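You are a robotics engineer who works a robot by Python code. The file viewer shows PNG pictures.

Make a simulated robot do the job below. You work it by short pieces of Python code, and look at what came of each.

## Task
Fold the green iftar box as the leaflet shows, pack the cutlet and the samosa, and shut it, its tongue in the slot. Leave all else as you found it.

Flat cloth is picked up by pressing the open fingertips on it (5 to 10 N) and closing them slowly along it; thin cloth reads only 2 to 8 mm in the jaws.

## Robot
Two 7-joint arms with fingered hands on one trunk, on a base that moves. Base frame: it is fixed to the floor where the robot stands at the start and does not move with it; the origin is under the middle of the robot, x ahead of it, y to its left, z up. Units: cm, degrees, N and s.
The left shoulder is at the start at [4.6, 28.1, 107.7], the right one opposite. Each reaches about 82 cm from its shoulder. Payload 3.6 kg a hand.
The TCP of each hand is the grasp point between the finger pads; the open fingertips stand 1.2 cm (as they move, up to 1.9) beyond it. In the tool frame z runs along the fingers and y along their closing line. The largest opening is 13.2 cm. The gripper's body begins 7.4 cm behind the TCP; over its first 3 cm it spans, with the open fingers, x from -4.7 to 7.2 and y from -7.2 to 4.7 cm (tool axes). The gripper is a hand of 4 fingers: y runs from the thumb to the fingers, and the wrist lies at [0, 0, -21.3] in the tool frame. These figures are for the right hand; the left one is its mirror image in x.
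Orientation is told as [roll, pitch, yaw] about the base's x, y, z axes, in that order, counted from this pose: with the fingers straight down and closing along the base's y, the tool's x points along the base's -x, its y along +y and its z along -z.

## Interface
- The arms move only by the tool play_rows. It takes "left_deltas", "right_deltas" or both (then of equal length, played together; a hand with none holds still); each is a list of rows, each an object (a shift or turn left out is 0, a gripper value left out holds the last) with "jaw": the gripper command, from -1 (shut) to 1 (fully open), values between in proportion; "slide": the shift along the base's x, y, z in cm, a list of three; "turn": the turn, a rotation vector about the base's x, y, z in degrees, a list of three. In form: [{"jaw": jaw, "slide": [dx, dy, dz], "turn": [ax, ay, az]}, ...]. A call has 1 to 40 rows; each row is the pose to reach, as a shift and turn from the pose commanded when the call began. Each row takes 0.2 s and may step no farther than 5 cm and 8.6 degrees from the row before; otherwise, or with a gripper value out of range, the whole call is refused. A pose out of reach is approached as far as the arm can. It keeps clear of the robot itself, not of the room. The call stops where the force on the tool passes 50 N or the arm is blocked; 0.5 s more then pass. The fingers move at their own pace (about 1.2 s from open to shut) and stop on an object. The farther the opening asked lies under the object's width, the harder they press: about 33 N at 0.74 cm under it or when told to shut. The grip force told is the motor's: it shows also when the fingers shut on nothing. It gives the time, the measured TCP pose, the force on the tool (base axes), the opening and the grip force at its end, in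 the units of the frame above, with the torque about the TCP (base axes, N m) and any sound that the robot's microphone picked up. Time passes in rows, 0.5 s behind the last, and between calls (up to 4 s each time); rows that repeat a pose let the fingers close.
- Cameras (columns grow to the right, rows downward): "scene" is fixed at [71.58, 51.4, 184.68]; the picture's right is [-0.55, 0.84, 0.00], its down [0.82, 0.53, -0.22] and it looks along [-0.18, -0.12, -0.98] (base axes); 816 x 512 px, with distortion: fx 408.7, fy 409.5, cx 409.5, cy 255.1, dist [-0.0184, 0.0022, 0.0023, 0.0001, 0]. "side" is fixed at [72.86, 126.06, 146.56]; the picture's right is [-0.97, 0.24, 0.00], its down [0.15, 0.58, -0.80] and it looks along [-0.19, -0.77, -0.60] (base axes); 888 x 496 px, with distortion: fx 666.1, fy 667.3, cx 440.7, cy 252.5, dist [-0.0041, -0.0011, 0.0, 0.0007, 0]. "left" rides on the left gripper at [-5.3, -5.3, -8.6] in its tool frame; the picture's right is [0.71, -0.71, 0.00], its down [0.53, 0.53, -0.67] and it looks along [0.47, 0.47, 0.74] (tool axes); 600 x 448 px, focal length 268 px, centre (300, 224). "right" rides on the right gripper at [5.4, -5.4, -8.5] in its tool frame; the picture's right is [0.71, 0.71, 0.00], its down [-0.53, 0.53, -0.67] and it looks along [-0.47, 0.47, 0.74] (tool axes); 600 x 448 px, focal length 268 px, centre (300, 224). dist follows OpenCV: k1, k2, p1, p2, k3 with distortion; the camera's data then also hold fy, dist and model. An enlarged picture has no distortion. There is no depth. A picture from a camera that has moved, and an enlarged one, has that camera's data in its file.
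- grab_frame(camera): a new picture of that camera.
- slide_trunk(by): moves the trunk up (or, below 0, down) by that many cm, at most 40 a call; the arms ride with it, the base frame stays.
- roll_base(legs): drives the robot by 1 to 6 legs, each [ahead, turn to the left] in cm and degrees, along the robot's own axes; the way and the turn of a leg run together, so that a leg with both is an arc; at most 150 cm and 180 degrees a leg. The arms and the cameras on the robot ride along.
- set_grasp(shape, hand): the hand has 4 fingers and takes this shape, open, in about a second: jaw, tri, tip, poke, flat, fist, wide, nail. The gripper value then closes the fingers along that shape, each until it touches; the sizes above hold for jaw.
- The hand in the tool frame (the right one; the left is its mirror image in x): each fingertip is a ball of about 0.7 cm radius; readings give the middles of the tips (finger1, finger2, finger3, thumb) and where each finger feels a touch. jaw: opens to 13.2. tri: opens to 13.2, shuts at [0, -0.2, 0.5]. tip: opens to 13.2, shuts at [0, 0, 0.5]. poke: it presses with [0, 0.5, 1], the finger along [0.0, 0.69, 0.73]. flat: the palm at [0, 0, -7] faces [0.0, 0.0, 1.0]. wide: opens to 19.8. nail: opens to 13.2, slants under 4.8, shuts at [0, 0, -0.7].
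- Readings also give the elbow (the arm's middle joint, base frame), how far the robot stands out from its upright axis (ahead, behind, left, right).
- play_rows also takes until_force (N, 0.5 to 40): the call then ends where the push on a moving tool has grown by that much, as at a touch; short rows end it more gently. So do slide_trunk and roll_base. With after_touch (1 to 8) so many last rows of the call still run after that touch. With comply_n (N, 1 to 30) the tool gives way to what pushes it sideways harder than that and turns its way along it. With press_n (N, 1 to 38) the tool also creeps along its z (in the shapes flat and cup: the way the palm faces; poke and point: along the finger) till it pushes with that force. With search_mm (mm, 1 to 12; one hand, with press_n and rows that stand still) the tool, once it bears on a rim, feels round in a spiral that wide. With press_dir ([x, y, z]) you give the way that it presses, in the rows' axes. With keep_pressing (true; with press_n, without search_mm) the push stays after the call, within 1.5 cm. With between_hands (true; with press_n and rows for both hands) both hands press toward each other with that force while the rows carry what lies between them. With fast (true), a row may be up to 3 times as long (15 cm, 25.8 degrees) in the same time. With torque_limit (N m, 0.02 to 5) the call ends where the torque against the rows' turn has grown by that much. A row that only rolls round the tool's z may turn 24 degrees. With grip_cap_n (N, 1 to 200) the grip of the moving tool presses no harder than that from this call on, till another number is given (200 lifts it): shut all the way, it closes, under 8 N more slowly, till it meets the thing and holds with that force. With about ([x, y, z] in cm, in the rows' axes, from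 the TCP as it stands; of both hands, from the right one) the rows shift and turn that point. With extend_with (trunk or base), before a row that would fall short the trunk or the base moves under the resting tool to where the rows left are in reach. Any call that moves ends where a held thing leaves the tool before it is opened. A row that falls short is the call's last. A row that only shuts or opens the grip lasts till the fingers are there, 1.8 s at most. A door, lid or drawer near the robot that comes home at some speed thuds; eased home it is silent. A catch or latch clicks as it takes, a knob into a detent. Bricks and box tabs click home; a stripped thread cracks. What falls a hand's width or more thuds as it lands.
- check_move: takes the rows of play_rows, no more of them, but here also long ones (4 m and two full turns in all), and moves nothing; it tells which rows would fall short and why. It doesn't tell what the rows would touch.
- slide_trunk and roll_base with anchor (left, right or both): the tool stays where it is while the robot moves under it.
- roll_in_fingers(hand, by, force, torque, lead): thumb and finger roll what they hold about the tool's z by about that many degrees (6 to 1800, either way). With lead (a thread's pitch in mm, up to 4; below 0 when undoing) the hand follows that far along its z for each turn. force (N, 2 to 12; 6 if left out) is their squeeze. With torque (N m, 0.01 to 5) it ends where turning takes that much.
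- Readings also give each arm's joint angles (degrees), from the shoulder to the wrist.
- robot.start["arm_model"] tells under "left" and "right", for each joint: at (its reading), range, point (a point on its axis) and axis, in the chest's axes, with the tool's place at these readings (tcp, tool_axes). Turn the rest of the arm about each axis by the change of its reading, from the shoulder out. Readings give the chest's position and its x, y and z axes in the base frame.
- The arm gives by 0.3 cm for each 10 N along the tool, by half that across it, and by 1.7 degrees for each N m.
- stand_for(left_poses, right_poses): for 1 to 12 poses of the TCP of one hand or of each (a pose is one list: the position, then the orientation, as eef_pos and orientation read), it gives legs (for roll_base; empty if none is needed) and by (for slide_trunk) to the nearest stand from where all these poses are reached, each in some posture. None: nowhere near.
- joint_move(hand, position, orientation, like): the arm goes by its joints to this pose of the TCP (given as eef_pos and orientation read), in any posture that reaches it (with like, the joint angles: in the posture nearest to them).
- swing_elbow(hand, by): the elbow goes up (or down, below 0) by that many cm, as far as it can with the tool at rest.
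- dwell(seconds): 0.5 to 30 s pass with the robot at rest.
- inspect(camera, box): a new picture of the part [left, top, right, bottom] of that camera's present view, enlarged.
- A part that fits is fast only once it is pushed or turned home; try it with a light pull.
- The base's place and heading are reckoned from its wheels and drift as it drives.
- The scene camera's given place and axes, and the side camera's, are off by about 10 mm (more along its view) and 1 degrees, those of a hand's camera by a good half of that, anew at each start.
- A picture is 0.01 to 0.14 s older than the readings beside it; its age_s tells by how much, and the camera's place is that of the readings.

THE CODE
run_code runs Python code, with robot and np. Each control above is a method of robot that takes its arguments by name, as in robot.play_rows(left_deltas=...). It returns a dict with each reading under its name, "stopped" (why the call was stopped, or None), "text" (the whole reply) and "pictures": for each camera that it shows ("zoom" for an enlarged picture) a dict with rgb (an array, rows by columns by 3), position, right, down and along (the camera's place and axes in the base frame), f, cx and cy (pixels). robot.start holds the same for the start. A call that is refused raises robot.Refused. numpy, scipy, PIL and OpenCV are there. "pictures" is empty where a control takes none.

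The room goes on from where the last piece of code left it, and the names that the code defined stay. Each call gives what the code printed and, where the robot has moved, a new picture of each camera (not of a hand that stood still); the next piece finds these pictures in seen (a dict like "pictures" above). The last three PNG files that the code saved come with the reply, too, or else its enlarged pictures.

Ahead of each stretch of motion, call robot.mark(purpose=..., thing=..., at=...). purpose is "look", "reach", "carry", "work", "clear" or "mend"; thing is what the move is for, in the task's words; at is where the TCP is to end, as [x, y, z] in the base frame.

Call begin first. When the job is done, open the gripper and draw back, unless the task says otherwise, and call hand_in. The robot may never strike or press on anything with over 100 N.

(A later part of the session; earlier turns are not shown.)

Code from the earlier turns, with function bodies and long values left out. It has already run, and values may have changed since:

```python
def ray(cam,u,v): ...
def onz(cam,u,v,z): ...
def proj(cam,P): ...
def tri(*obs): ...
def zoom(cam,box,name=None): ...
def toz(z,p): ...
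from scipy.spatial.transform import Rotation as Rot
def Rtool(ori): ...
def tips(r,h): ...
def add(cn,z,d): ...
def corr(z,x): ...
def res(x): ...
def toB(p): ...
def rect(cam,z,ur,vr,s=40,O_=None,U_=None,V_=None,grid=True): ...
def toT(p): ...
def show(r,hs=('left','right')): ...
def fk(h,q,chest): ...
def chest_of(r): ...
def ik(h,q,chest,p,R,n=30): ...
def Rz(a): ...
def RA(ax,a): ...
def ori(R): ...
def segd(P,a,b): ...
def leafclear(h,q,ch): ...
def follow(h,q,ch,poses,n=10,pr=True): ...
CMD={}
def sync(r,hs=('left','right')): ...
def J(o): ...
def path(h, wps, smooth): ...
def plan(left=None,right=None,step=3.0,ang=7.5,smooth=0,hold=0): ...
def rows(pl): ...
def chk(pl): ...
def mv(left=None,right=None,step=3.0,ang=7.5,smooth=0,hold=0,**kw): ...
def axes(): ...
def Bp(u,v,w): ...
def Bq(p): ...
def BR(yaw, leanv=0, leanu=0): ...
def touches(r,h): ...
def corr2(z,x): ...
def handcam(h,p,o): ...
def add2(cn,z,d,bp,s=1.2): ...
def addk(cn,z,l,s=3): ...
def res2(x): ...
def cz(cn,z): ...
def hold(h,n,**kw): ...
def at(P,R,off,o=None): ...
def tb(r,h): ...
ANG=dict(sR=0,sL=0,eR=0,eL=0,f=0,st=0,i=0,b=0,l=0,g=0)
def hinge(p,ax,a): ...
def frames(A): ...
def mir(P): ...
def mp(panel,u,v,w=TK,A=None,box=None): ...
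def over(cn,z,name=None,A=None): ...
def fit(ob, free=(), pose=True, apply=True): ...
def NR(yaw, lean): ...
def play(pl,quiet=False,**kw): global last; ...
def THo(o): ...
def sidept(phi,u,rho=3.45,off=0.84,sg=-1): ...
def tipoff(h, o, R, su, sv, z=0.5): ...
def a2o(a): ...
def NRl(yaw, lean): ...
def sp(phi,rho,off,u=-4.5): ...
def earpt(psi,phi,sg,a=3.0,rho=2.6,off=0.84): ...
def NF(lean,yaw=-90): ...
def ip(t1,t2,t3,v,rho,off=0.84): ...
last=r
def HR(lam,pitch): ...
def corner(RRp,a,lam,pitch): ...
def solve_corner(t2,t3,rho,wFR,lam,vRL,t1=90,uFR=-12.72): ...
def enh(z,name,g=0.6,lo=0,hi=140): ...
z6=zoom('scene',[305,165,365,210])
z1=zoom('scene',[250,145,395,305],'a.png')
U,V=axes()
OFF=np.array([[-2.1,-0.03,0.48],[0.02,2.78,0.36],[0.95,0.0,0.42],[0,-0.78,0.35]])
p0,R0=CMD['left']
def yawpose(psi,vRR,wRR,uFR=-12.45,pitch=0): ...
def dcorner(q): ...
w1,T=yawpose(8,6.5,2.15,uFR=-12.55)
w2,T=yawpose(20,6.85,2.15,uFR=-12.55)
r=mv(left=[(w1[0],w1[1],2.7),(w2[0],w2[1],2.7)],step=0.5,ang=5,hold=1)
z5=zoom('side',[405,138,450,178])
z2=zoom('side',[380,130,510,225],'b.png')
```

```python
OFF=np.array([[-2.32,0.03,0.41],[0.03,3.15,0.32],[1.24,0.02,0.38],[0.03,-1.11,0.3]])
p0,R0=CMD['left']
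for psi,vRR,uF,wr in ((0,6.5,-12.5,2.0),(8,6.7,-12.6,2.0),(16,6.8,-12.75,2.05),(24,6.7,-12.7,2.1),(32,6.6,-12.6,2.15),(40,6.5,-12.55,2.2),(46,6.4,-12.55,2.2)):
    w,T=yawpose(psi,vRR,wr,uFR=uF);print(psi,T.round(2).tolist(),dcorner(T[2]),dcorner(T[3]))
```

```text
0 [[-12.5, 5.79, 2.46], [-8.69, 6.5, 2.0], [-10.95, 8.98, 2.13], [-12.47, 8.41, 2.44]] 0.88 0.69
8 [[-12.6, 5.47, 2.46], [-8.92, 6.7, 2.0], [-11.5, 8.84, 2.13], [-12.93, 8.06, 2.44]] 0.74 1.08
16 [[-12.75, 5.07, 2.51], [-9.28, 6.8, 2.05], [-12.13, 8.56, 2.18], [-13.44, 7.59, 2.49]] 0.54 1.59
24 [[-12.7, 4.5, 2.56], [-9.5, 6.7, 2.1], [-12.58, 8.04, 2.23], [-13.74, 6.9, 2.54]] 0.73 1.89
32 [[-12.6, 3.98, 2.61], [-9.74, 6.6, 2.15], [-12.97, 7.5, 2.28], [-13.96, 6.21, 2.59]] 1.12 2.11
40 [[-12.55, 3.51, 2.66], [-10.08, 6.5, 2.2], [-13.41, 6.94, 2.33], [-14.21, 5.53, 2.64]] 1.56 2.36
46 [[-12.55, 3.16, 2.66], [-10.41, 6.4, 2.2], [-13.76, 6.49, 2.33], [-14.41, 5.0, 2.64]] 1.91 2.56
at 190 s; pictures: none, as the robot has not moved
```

```python
w=[yawpose(psi,vRR,wr,uFR=uF)[0] for psi,vRR,uF,wr in ((8,6.75,-12.6,2.0),(16,6.85,-12.75,2.05),(24,6.75,-12.72,2.1),(34,6.6,-12.65,2.2))]
r=mv(left=w,step=0.5,ang=4,hold=2)
print(r['left_fingertips'],r['left_moment'])
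z5=zoom('side',[405,138,450,178]);enh(z5,'a.png',0.8,0,90)
z2=zoom('side',[380,130,510,225],'b.png')
z3=zoom('scene',[295,155,405,245],'c.png')
```

```text
t 192.5 stopped None {'left_mean force': [-3.64, 1.31, -0.39], 'right_mean force': [1.13, -1.93, 9.56]}
  left tcp [-13.11   6.21   2.87] [-5.6, -5.6, -72.4] F [-4.7, 1.3, -0.5] w 2.48 gf 0.0 tips [[-12.96, 4.62, 2.66], [-9.87, 6.56, 2.16], [-13.27, 7.39, 2.37], [-14.24, 6.1, 2.68]] touch [[-12.08, 3.11, 4.4], [-7.9, 7.51, 4.61], None, None]
[[-1.57, 0.0, 0.37], [0.03, 3.32, 0.39], [1.24, 0.02, 0.38], [0.05, -1.11, 0.3]] [0.04, -0.17, -0.51]
at 193 s; pictures: scene, left, side, a.png, b.png, c.png
```

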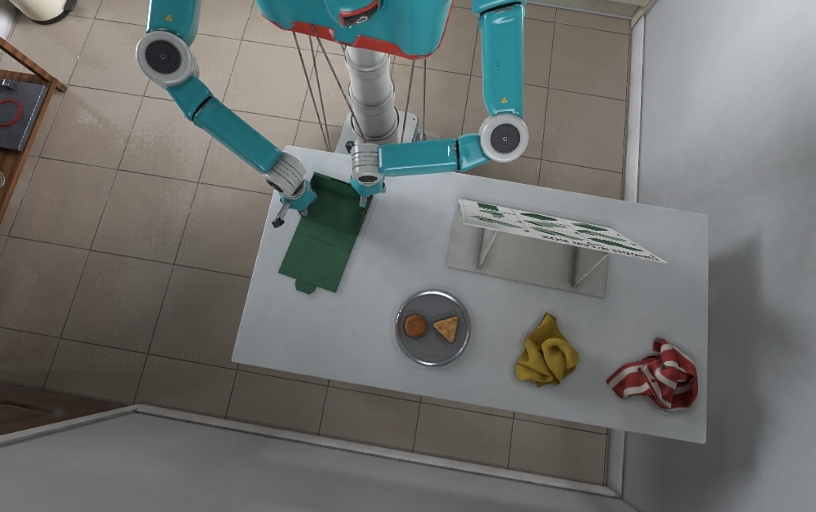

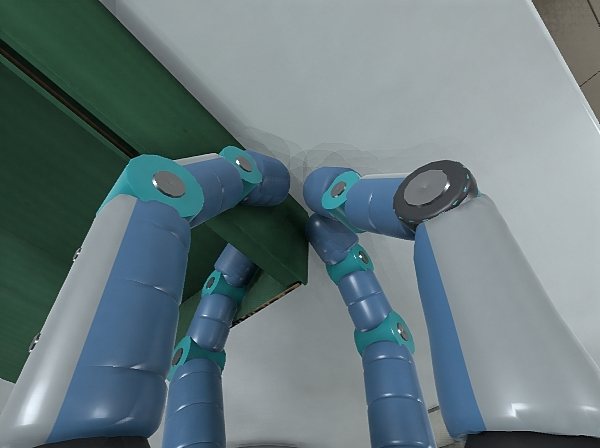

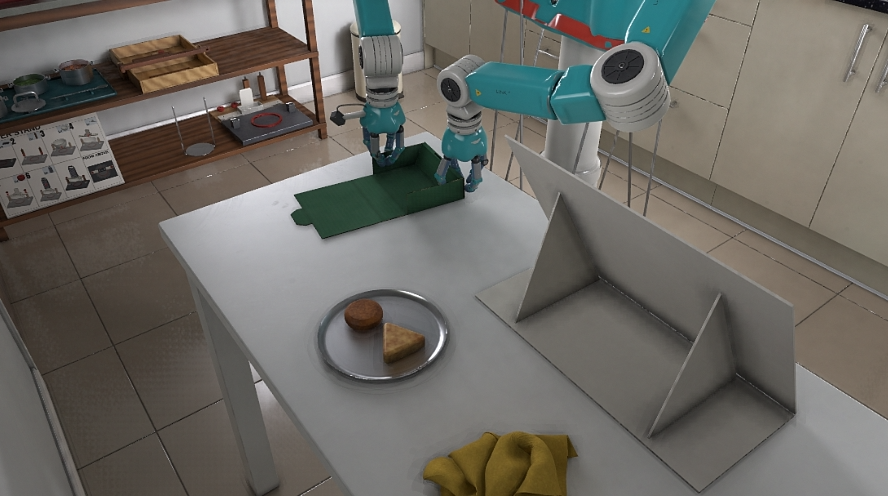

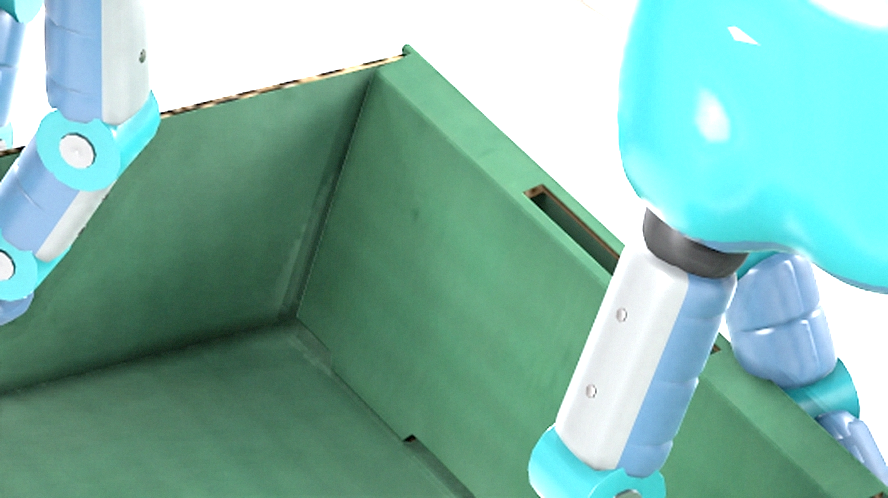

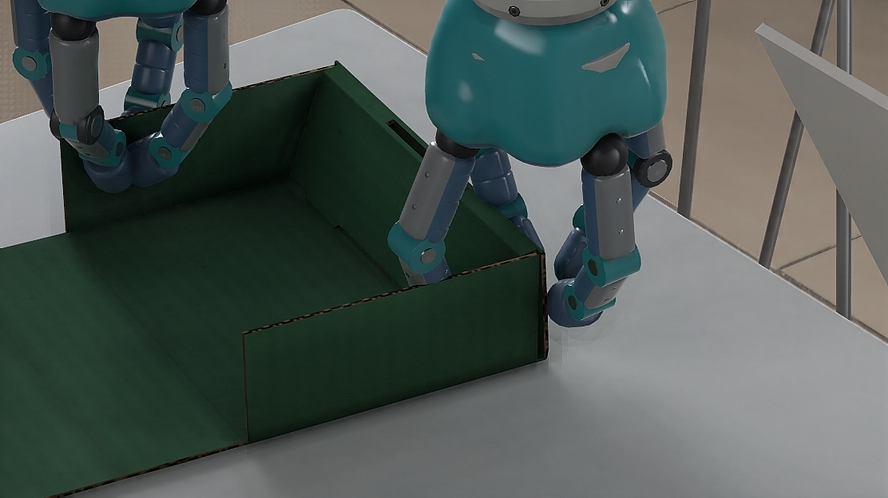

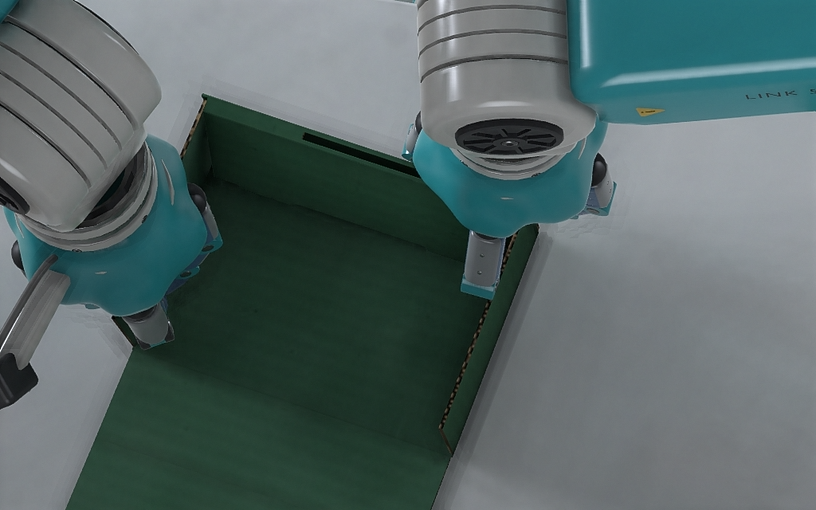

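```python
fit([('side',z2,{'sLb':(244,334),'sLf':(532,252)}),('scene',z3,{'sLb':(440,429),('f',-16.25,-8.21,0.05):(203,95),('st',-16.39,-3.0,0):(306,132)}),
     ('side',z5,{('i',-21.17,-7.58,0):(299,319),('i',-16.93,-7.58,0):(376,72),('f',-16.25,-8.21,0.05):(406,46)})],free=('sL','f','st','i'))
U,V=axes()
print(Bq(tips(last,'left')).round(2),tb(last,'left'))
for k in (('i',-21.38,-5,0.12),('i',-16.93,-5,0.12),('f',-16.25,-5,0.12)): print(Bq(mp(*k)).round(2))
print(Bq(tips(last,'right')).round(2))
z1=zoom('scene',[250,145,395,305]);over('scene',z1,'a.png')
z7=zoom('left',[0,0,400,400]);enh(z7,'c.png',0.9,0,170)
```

```text
pose [56.07 18.08] 14.83 {'sL': 93.7, 'f': 88.7, 'st': 87.9, 'i': 72.7} res [-0.02  0.09  0.03  0.01 -0.04 -0.03 -0.01  0.04 -0.03 -0.05  0.   -0.06
  0.    0.08  0.01  0.08]
[[-12.43   5.14   2.66]
 [ -9.21   6.85   2.16]
 [-12.55   7.93   2.37]
 [-13.61   6.71   2.68]] [[-11.67, 3.57, 4.4], [-7.18, 7.66, 4.61], None, None]
[-9.67 -5.    0.4 ]
[-11.24  -5.     4.56]
[-11.95  -5.     4.55]
[[-2.49 -8.69  2.67]
 [-3.43 -8.8   2.91]
 [-3.06 -7.81  2.81]
 [-2.35 -7.89  2.78]]
at 193 s; pictures: a.png, c.png
```

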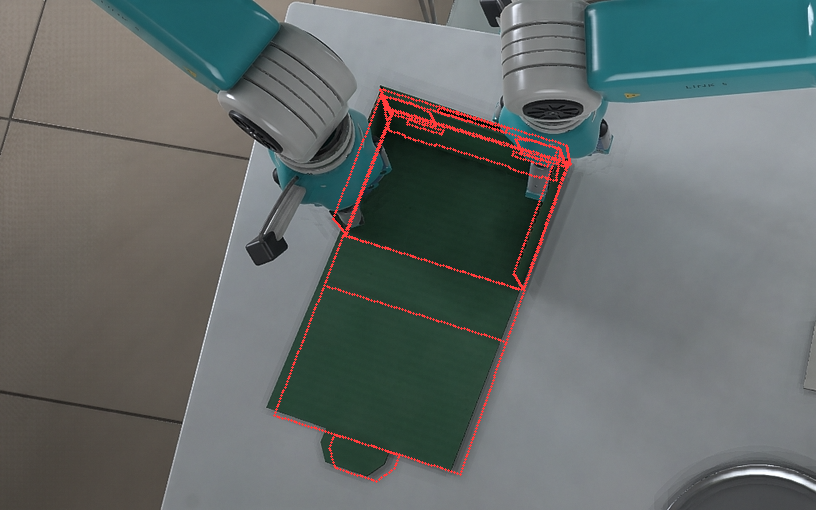

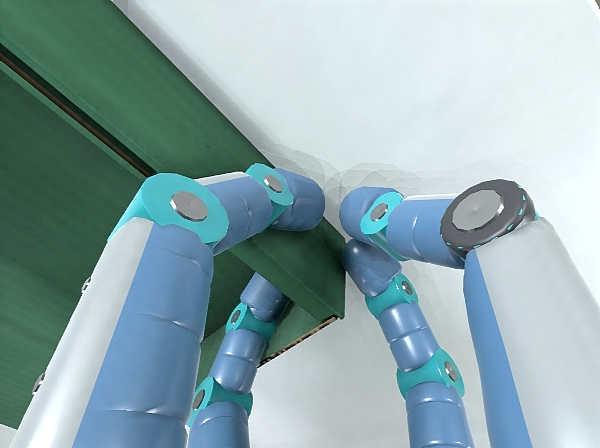

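```python
fit([('scene',z1,{'lR':(267,406),'lL':(452,470),'gR':(325,428),'gL':(390,451)}),('side',z2,{'sLb':(244,334),'sLf':(532,252)}),('scene',z3,{'sLb':(440,429),('f',-16.25,-8.21,0.05):(203,95),('st',-16.39,-3.0,0):(306,132)}),
     ('side',z5,{('i',-21.17,-7.58,0):(299,319),('i',-16.93,-7.58,0):(376,72),('f',-16.25,-8.21,0.05):(406,46)})],free=('sL','f','st','i'))
U,V=axes()
print(Bq(tips(last,'left')).round(2),tb(last,'left'))
for k in (('i',-21.38,-5,0.12),('i',-16.93,-5,0.12),('f',-16.25,-5,0.12)): print(Bq(mp(*k)).round(2))
print(Bq(tips(last,'right')).round(2))
```

```text
pose [55.95 17.7 ] 13.28 {'sL': 90.0, 'f': 93.8, 'st': 83.5, 'i': 72.2} res [-0.01  0.07 -0.1   0.06  0.1   0.01  0.03 -0.12 -0.04  0.05  0.16  0.11
 -0.09 -0.05 -0.02 -0.01 -0.09  0.03  0.01 -0.09  0.01  0.07  0.05  0.06]
[[-12.36   5.14   2.66]
 [ -9.18   6.95   2.16]
 [-12.55   7.93   2.37]
 [-13.58   6.69   2.68]] [[-11.55, 3.6, 4.4], [-7.18, 7.81, 4.61], None, None]
[-9.3  -5.    0.37]
[-10.85  -5.     4.54]
[-11.56  -5.     4.54]
[[-2.05 -8.41  2.67]
 [-2.98 -8.54  2.91]
 [-2.64 -7.54  2.81]
 [-1.93 -7.61  2.78]]
at 193 s; pictures: none, as the robot has not moved
```

```python
def Rf(psi,pitch): return RA(-V,pitch)@BR(-90+psi,0,0)
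print(Rot.from_matrix(Rf(0,0)@CMD['left'][1].T).as_rotvec(degrees=True).round(1),Bq(CMD['left'][0]).round(2))
robot.mark(purpose='work',thing='inner wall of the iftar box',at=[float(x) for x in Bp(-12.6,4.2,1.8).round(1)])
w=[(Bp(-12.6,6.3,2.8),Rf(0,-3),3.2),(Bp(-12.6,5.2,2.45),Rf(0,-3),3.7),(Bp(-12.6,4.2,1.8),Rf(0,-3),3.8)]
r=mv(left=w,step=0.7,ang=4,hold=1)
print(r['left_fingertips'],r['left_moment'])
z5=zoom('side',[405,138,450,178]);enh(z5,'a.png',0.8,0,90)
z2=zoom('side',[380,130,510,225],'b.png')
z1=zoom('scene',[250,145,395,305],'c.png')
```

```text
[ 6.9 -3.9 -4. ] [-12.38   6.71   2.89]
t 194.4 stopped None {}
  left tcp [-12.36   4.23   2.25] [-2.5, -0.2, -76.0] F [-1.2, 2.4, 7.9] w 3.74 gf 0.2 tips [[-12.34, 1.67, 1.64], [-8.98, 4.25, 1.43], [-12.4, 6.97, 1.73], [-14.86, 4.2, 1.83]] touch [[-11.58, 0.13, 3.76], [-9.46, 4.25, 1.21], None, None]
[[-2.56, 0.01, 0.62], [-0.02, 3.41, 0.67], [2.74, 0.01, 0.51], [0.0, -2.48, 0.53]] [0.14, -0.36, -0.14]
at 194 s; pictures: scene, left, side, a.png, b.png, c.png
```

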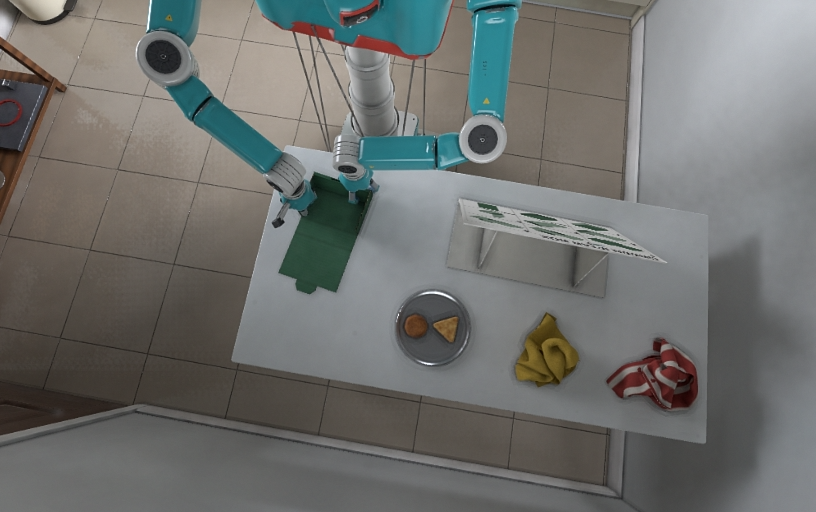

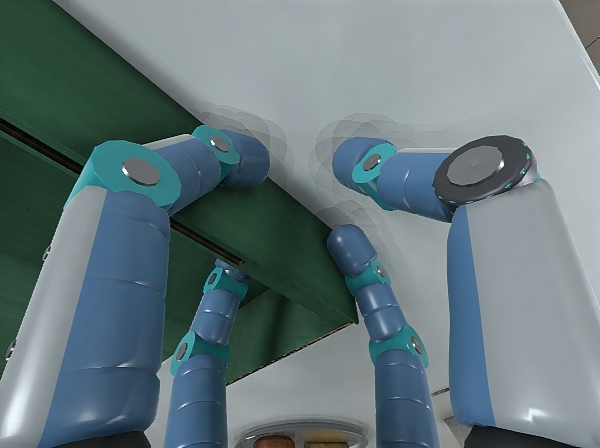

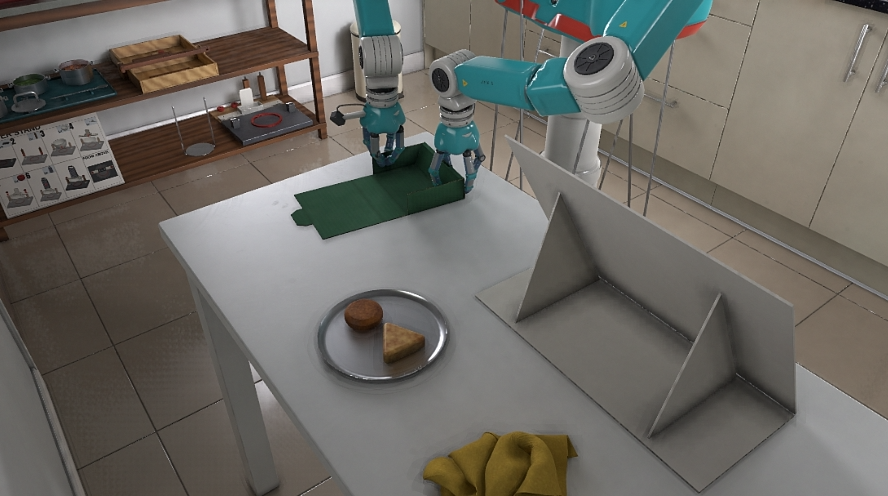

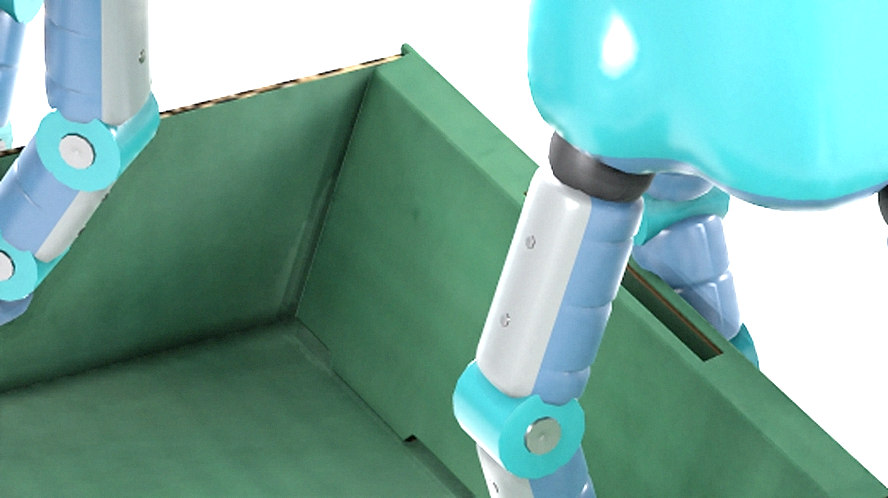

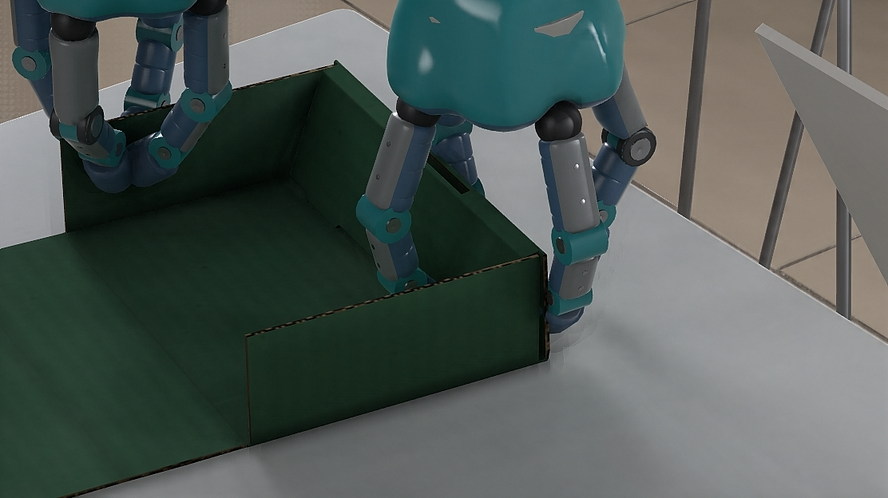

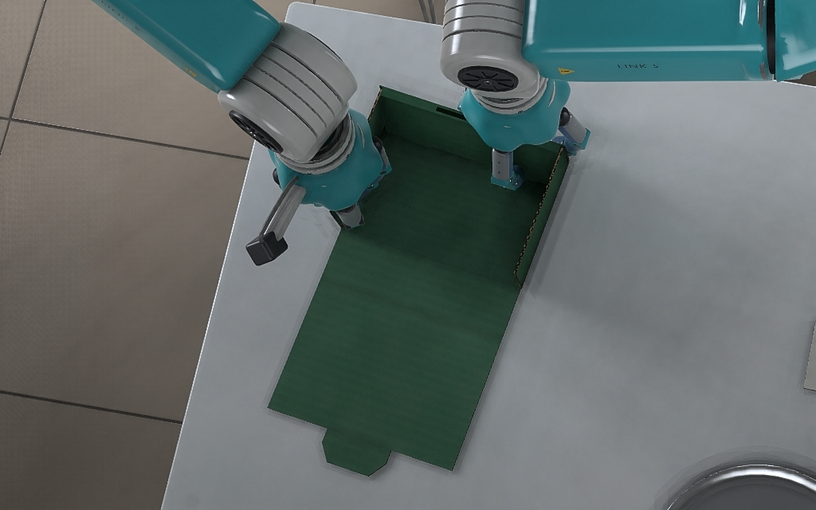

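```python
w=[(Bp(-12.45,4.2,2.2),Rf(0,2),3.8),(Bp(-12.55,4.2,2.0),Rf(0,9),3.8),(Bp(-12.62,4.2,1.8),Rf(-2,16),3.8)]
r=mv(left=w,step=0.5,ang=3,hold=2)
print(r['left_fingertips'],r['left_moment'])
z5=zoom('side',[405,138,450,178]);enh(z5,'a.png',0.8,0,90)
z2=zoom('side',[380,130,510,225],'b.png')
z3=zoom('scene',[295,155,405,245],'c.png')
```

```text
t 196.7 stopped None {'left_mean force': [-1.62, 2.29, 4.58], 'right_mean force': [1.1, -3.45, 9.52]}
  left tcp [-12.92   4.23   1.96] [14.9, 0.3, -78.1] F [-0.1, 2.0, 4.7] w 3.74 gf 0.0 tips [[-12.85, 1.61, 1.55], [-10.46, 4.17, 2.27], [-12.76, 6.75, 1.51], [-15.18, 4.29, 0.81]] touch [None, [-11.01, 4.15, 2.08], [-12.24, 6.69, 1.06], [-15.09, 4.27, 0.08]]
[[-2.62, 0.03, 0.42], [0.0, 2.46, 0.33], [2.52, -0.02, 0.47], [0.0, -2.48, 0.53]] [0.02, 0.29, 0.21]
at 197 s; pictures: scene, left, side, a.png, b.png, c.png
```

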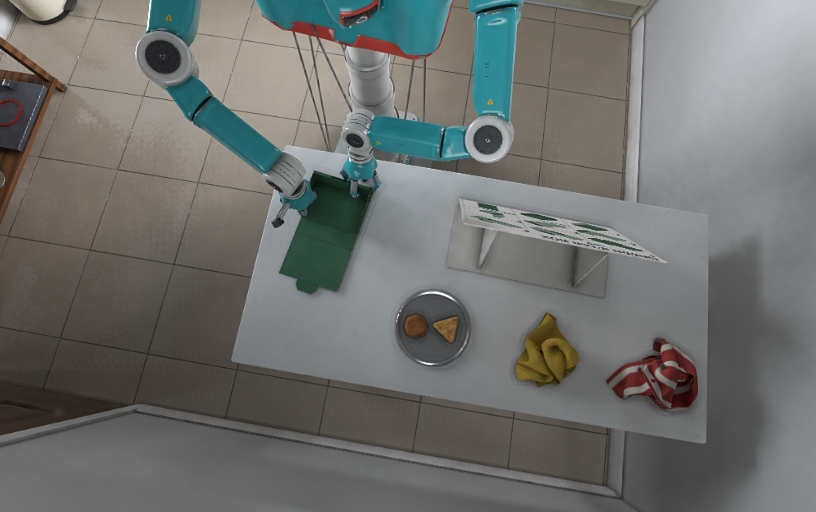

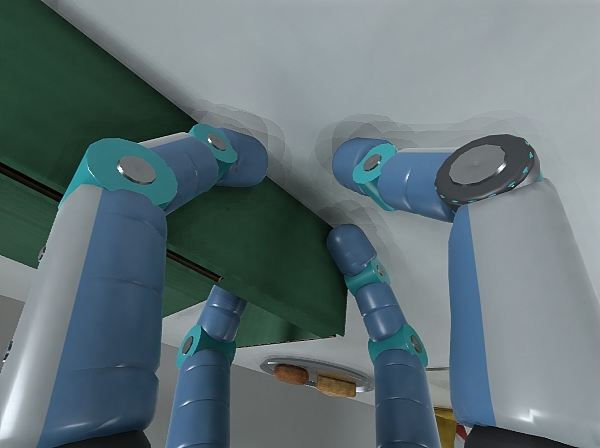

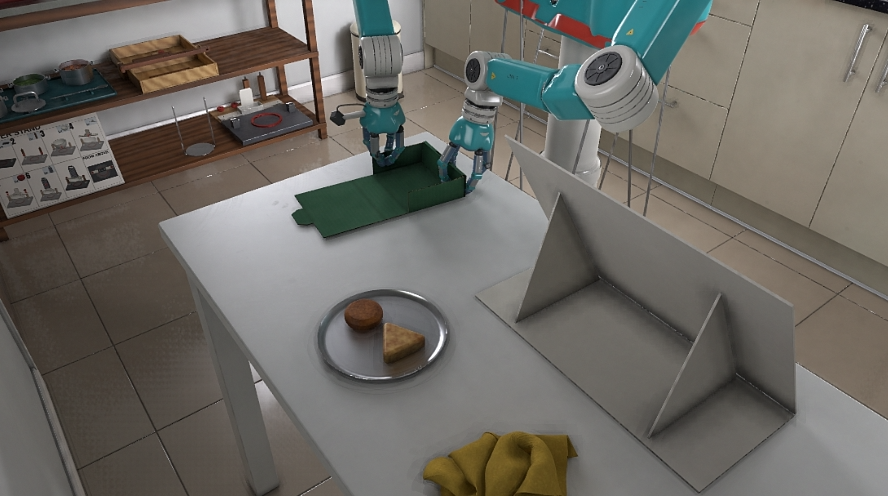

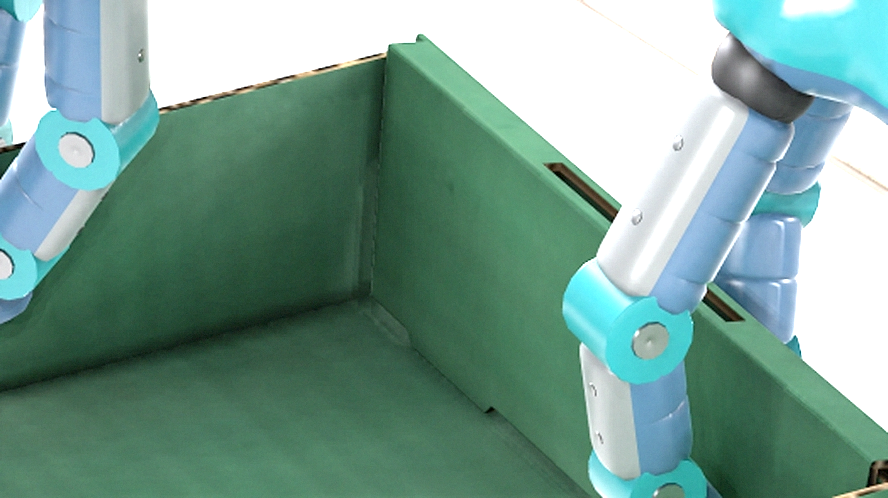

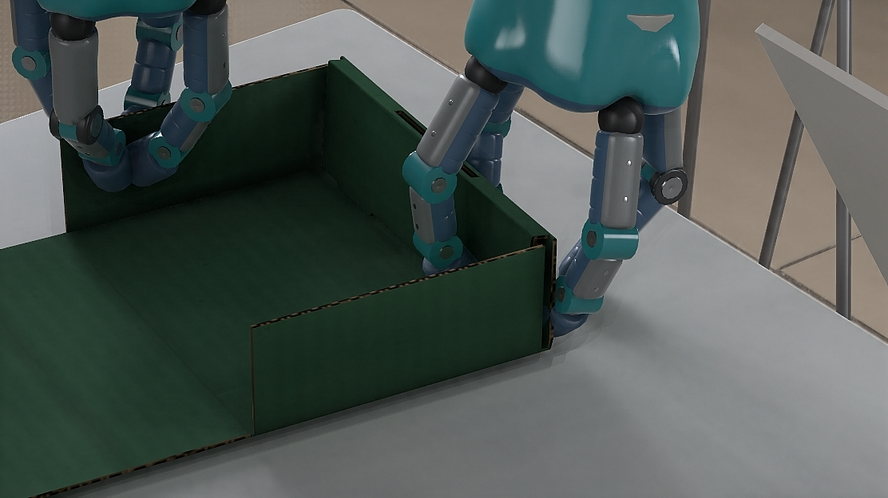

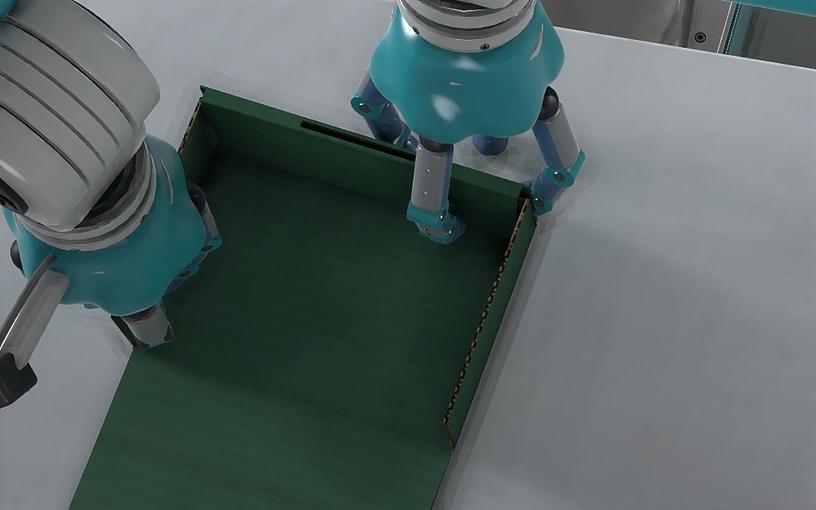

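```python
z1=zoom('scene',[250,145,395,305],'a.png')
z6=zoom('scene',[305,165,365,210]);enh(z6,'b.png',0.8,0,110)
z8=zoom('side',[440,150,480,205]);enh(z8,'c.png',0.8,0,130)
```

```text
at 197 s; pictures: a.png, b.png, c.png
```

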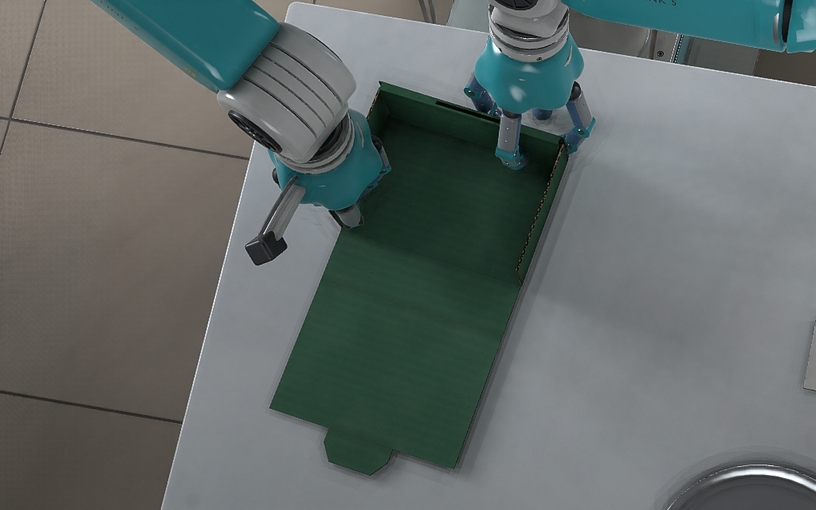

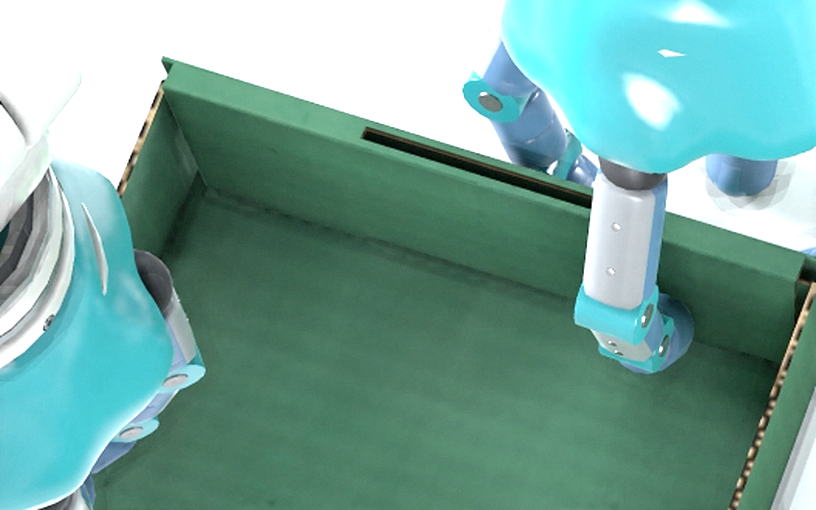

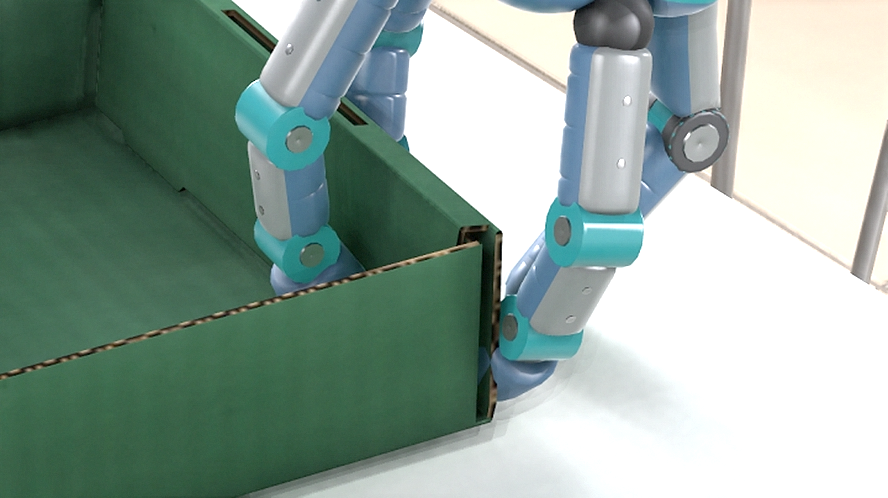

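```python
ANG.update(st=65,i=110,f=88)
fit([('scene',z1,{'lR':(270,408),'lL':(455,468),'gR':(328,428),'gL':(392,450)}),('side',z2,{'sLb':(251,326)}),
     ('scene',z6,{('i',-21.17,-7.58,0):(206,189),('f',-16.25,-8.21,0.05):(163,58),('st',-16.39,-3.0,0):(366,128)}),
     ('side',z5,{('i',-21.17,-7.58,0):(372,294),('i',-16.93,-7.58,0):(388,48),('f',-16.25,-8.21,0.05):(420,35)})],free=('sL','f','st','i'))
U,V=axes()
print(Bq(tips(last,'left')).round(2),tb(last,'left'))
for k in (('i',-21.38,-5,0.12),('i',-16.93,-5,0.12),('f',-16.25,-5,0.12)): print(Bq(mp(*k)).round(2))
print(Bq(CMD['left'][0]))
```

```text
pose [55.83 17.61] 14.25 {'sL': 92.0, 'f': 89.1, 'st': 73.6, 'i': 100.6} res [-0.06 -0.02 -0.04  0.04  0.09 -0.    0.14 -0.13 -0.13  0.16 -0.09 -0.12
 -0.02  0.02  0.01  0.02 -0.06 -0.02  0.05  0.13  0.02  0.06]
[[-12.69   1.88   1.55]
 [-10.26   4.4    2.27]
 [-12.51   7.02   1.51]
 [-14.97   4.6    0.81]] [None, [-10.81, 4.39, 2.08], [-11.99, 6.95, 1.06], [-14.88, 4.58, 0.08]]
[-10.72  -5.     0.31]
[-11.24  -5.     4.73]
[-11.92  -5.     4.55]
[-12.70499716   4.47520755   1.82498056]
at 197 s; pictures: none, as the robot has not moved
```

```python
w=[(Bp(-12.85,4.45,1.95),Rf(-7,16),3.8),(Bp(-13.05,4.45,1.95),Rf(-13,16),3.8)]
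r=mv(left=w,step=0.5,ang=2.5,hold=2)
print(r['left_fingertips'],r['left_moment'])
z5=zoom('side',[405,138,450,178]);enh(z5,'a.png',0.8,0,90)
z6=zoom('scene',[305,165,365,210]);enh(z6,'b.png',0.8,0,110)
z8=zoom('side',[440,150,480,205]);enh(z8,'c.png',0.8,0,130)
```

```text
t 198.6 stopped None {'left_mean force': [-2.84, 5.43, 5.72], 'right_mean force': [1.67, -5.39, 9.86]}
  left tcp [-12.95   4.66   2.  ] [15.8, 3.7, -87.2] F [-1.6, 6.2, 6.8] w 3.85 gf 0.0 tips [[-13.32, 2.09, 1.44], [-10.11, 4.08, 2.17], [-12.33, 7.13, 1.71], [-15.13, 5.18, 0.82]] touch [None, [-10.5, 4.06, 2.14], [-11.77, 7.53, 1.58], [-15.15, 4.81, 0.1]]
[[-2.62, 0.03, 0.42], [0.01, 2.83, 0.62], [2.52, -0.02, 0.47], [0.0, -2.48, 0.53]] [-0.12, 0.1, 0.49]
at 199 s; pictures: scene, left, side, a.png, b.png, c.png
```

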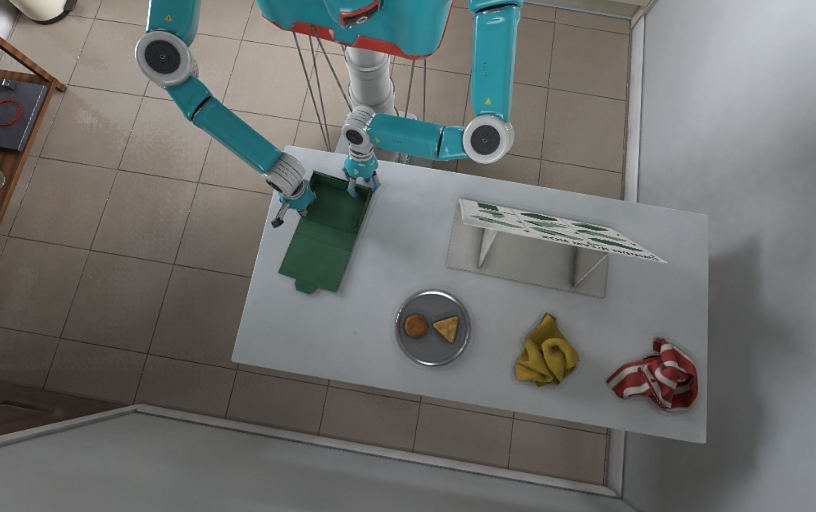

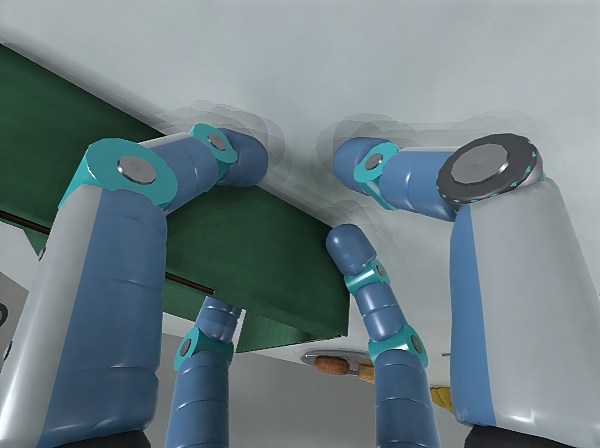

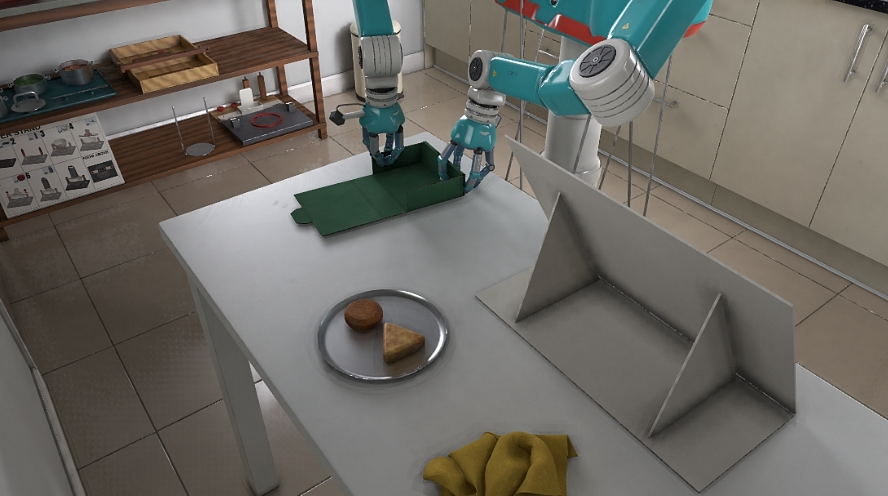

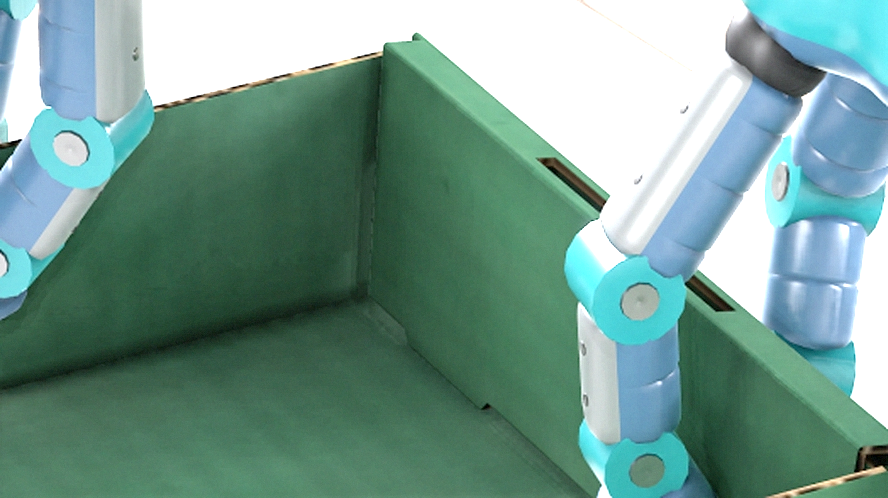

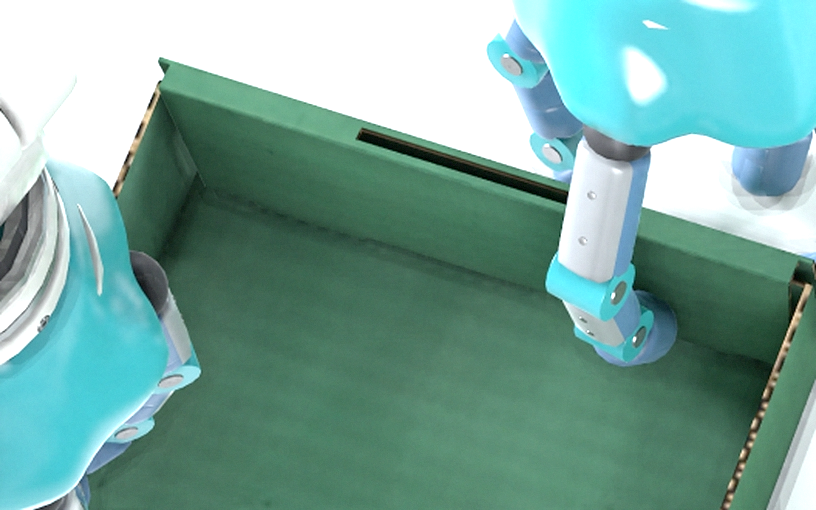

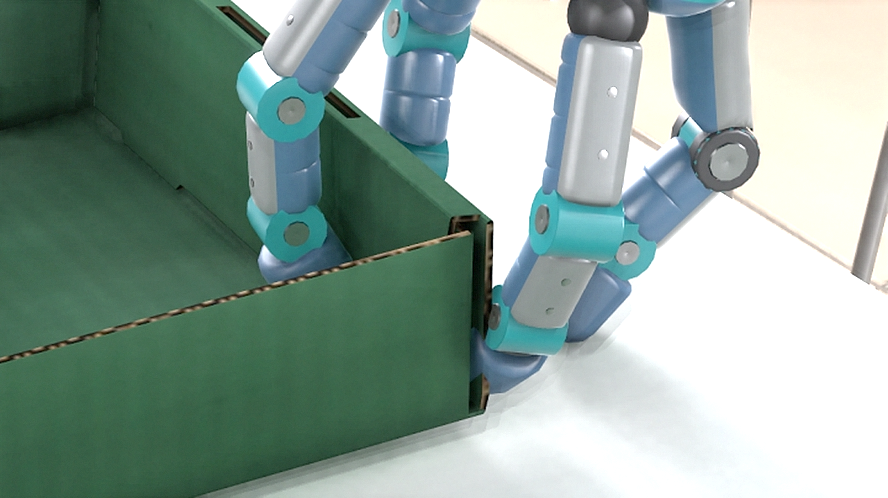

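```python
OFF=np.array([[-2.57,0,0.45],[0,2.55,0.42],[2.55,0,0.47],[0,-2.52,0.5]])
def tp(p,R): return Bq(p+OFF@R.T).round(2).tolist()
print(tp(*CMD['left']))
w=[]
for lam,pit,psi,pp in ((5,17,-11,(-12.98,4.75,2.0)),(11,18,-11,(-13.0,4.9,2.05))):
    R=RA(-U,lam)@Rf(psi,pit);p=Bp(*pp);w.append((p,R,3.8));print(tp(p,R))
```

```text
[[-13.3, 2.05, 1.21], [-10.41, 4.03, 2.09], [-12.28, 7.06, 1.52], [-15.15, 5.09, 0.64]]
[[-13.32, 2.19, 1.65], [-10.46, 4.29, 2.37], [-12.38, 7.22, 1.48], [-15.2, 5.12, 0.76]]
[[-13.33, 2.31, 1.96], [-10.49, 4.49, 2.51], [-12.39, 7.3, 1.28], [-15.2, 5.14, 0.74]]
at 199 s; pictures: none, as the robot has not moved
```

```python
r=mv(left=w,step=0.5,ang=2.5,hold=2)
print(r['left_fingertips'],r['left_moment'])
z5=zoom('side',[405,138,450,178]);enh(z5,'a.png',0.8,0,90)
z6=zoom('scene',[305,165,365,210]);enh(z6,'b.png',0.8,0,110)
z8=zoom('side',[440,150,480,205]);enh(z8,'c.png',0.8,0,130)
```

```text
t 200.5 stopped None {'left_mean force': [1.56, 2.41, 3.37], 'right_mean force': [-0.14, -3.07, 9.75]}
  left tcp [-12.82   4.92   2.25] [20.1, -7.1, -87.8] F [1.7, 2.6, 3.1] w 3.99 gf 0.2 tips [[-13.2, 2.3, 2.19], [-10.34, 4.46, 2.62], [-12.17, 7.28, 1.49], [-15.16, 5.32, 0.96]] touch [None, [-10.86, 4.46, 2.71], [-11.49, 7.44, 1.29], [-14.98, 5.52, 0.1]]
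[[-2.62, 0.03, 0.42], [0.02, 2.5, 0.51], [2.52, -0.02, 0.47], [0.06, -2.67, 0.4]] [0.09, 0.27, 0.08]
at 201 s; pictures: scene, left, side, a.png, b.png, c.png
```

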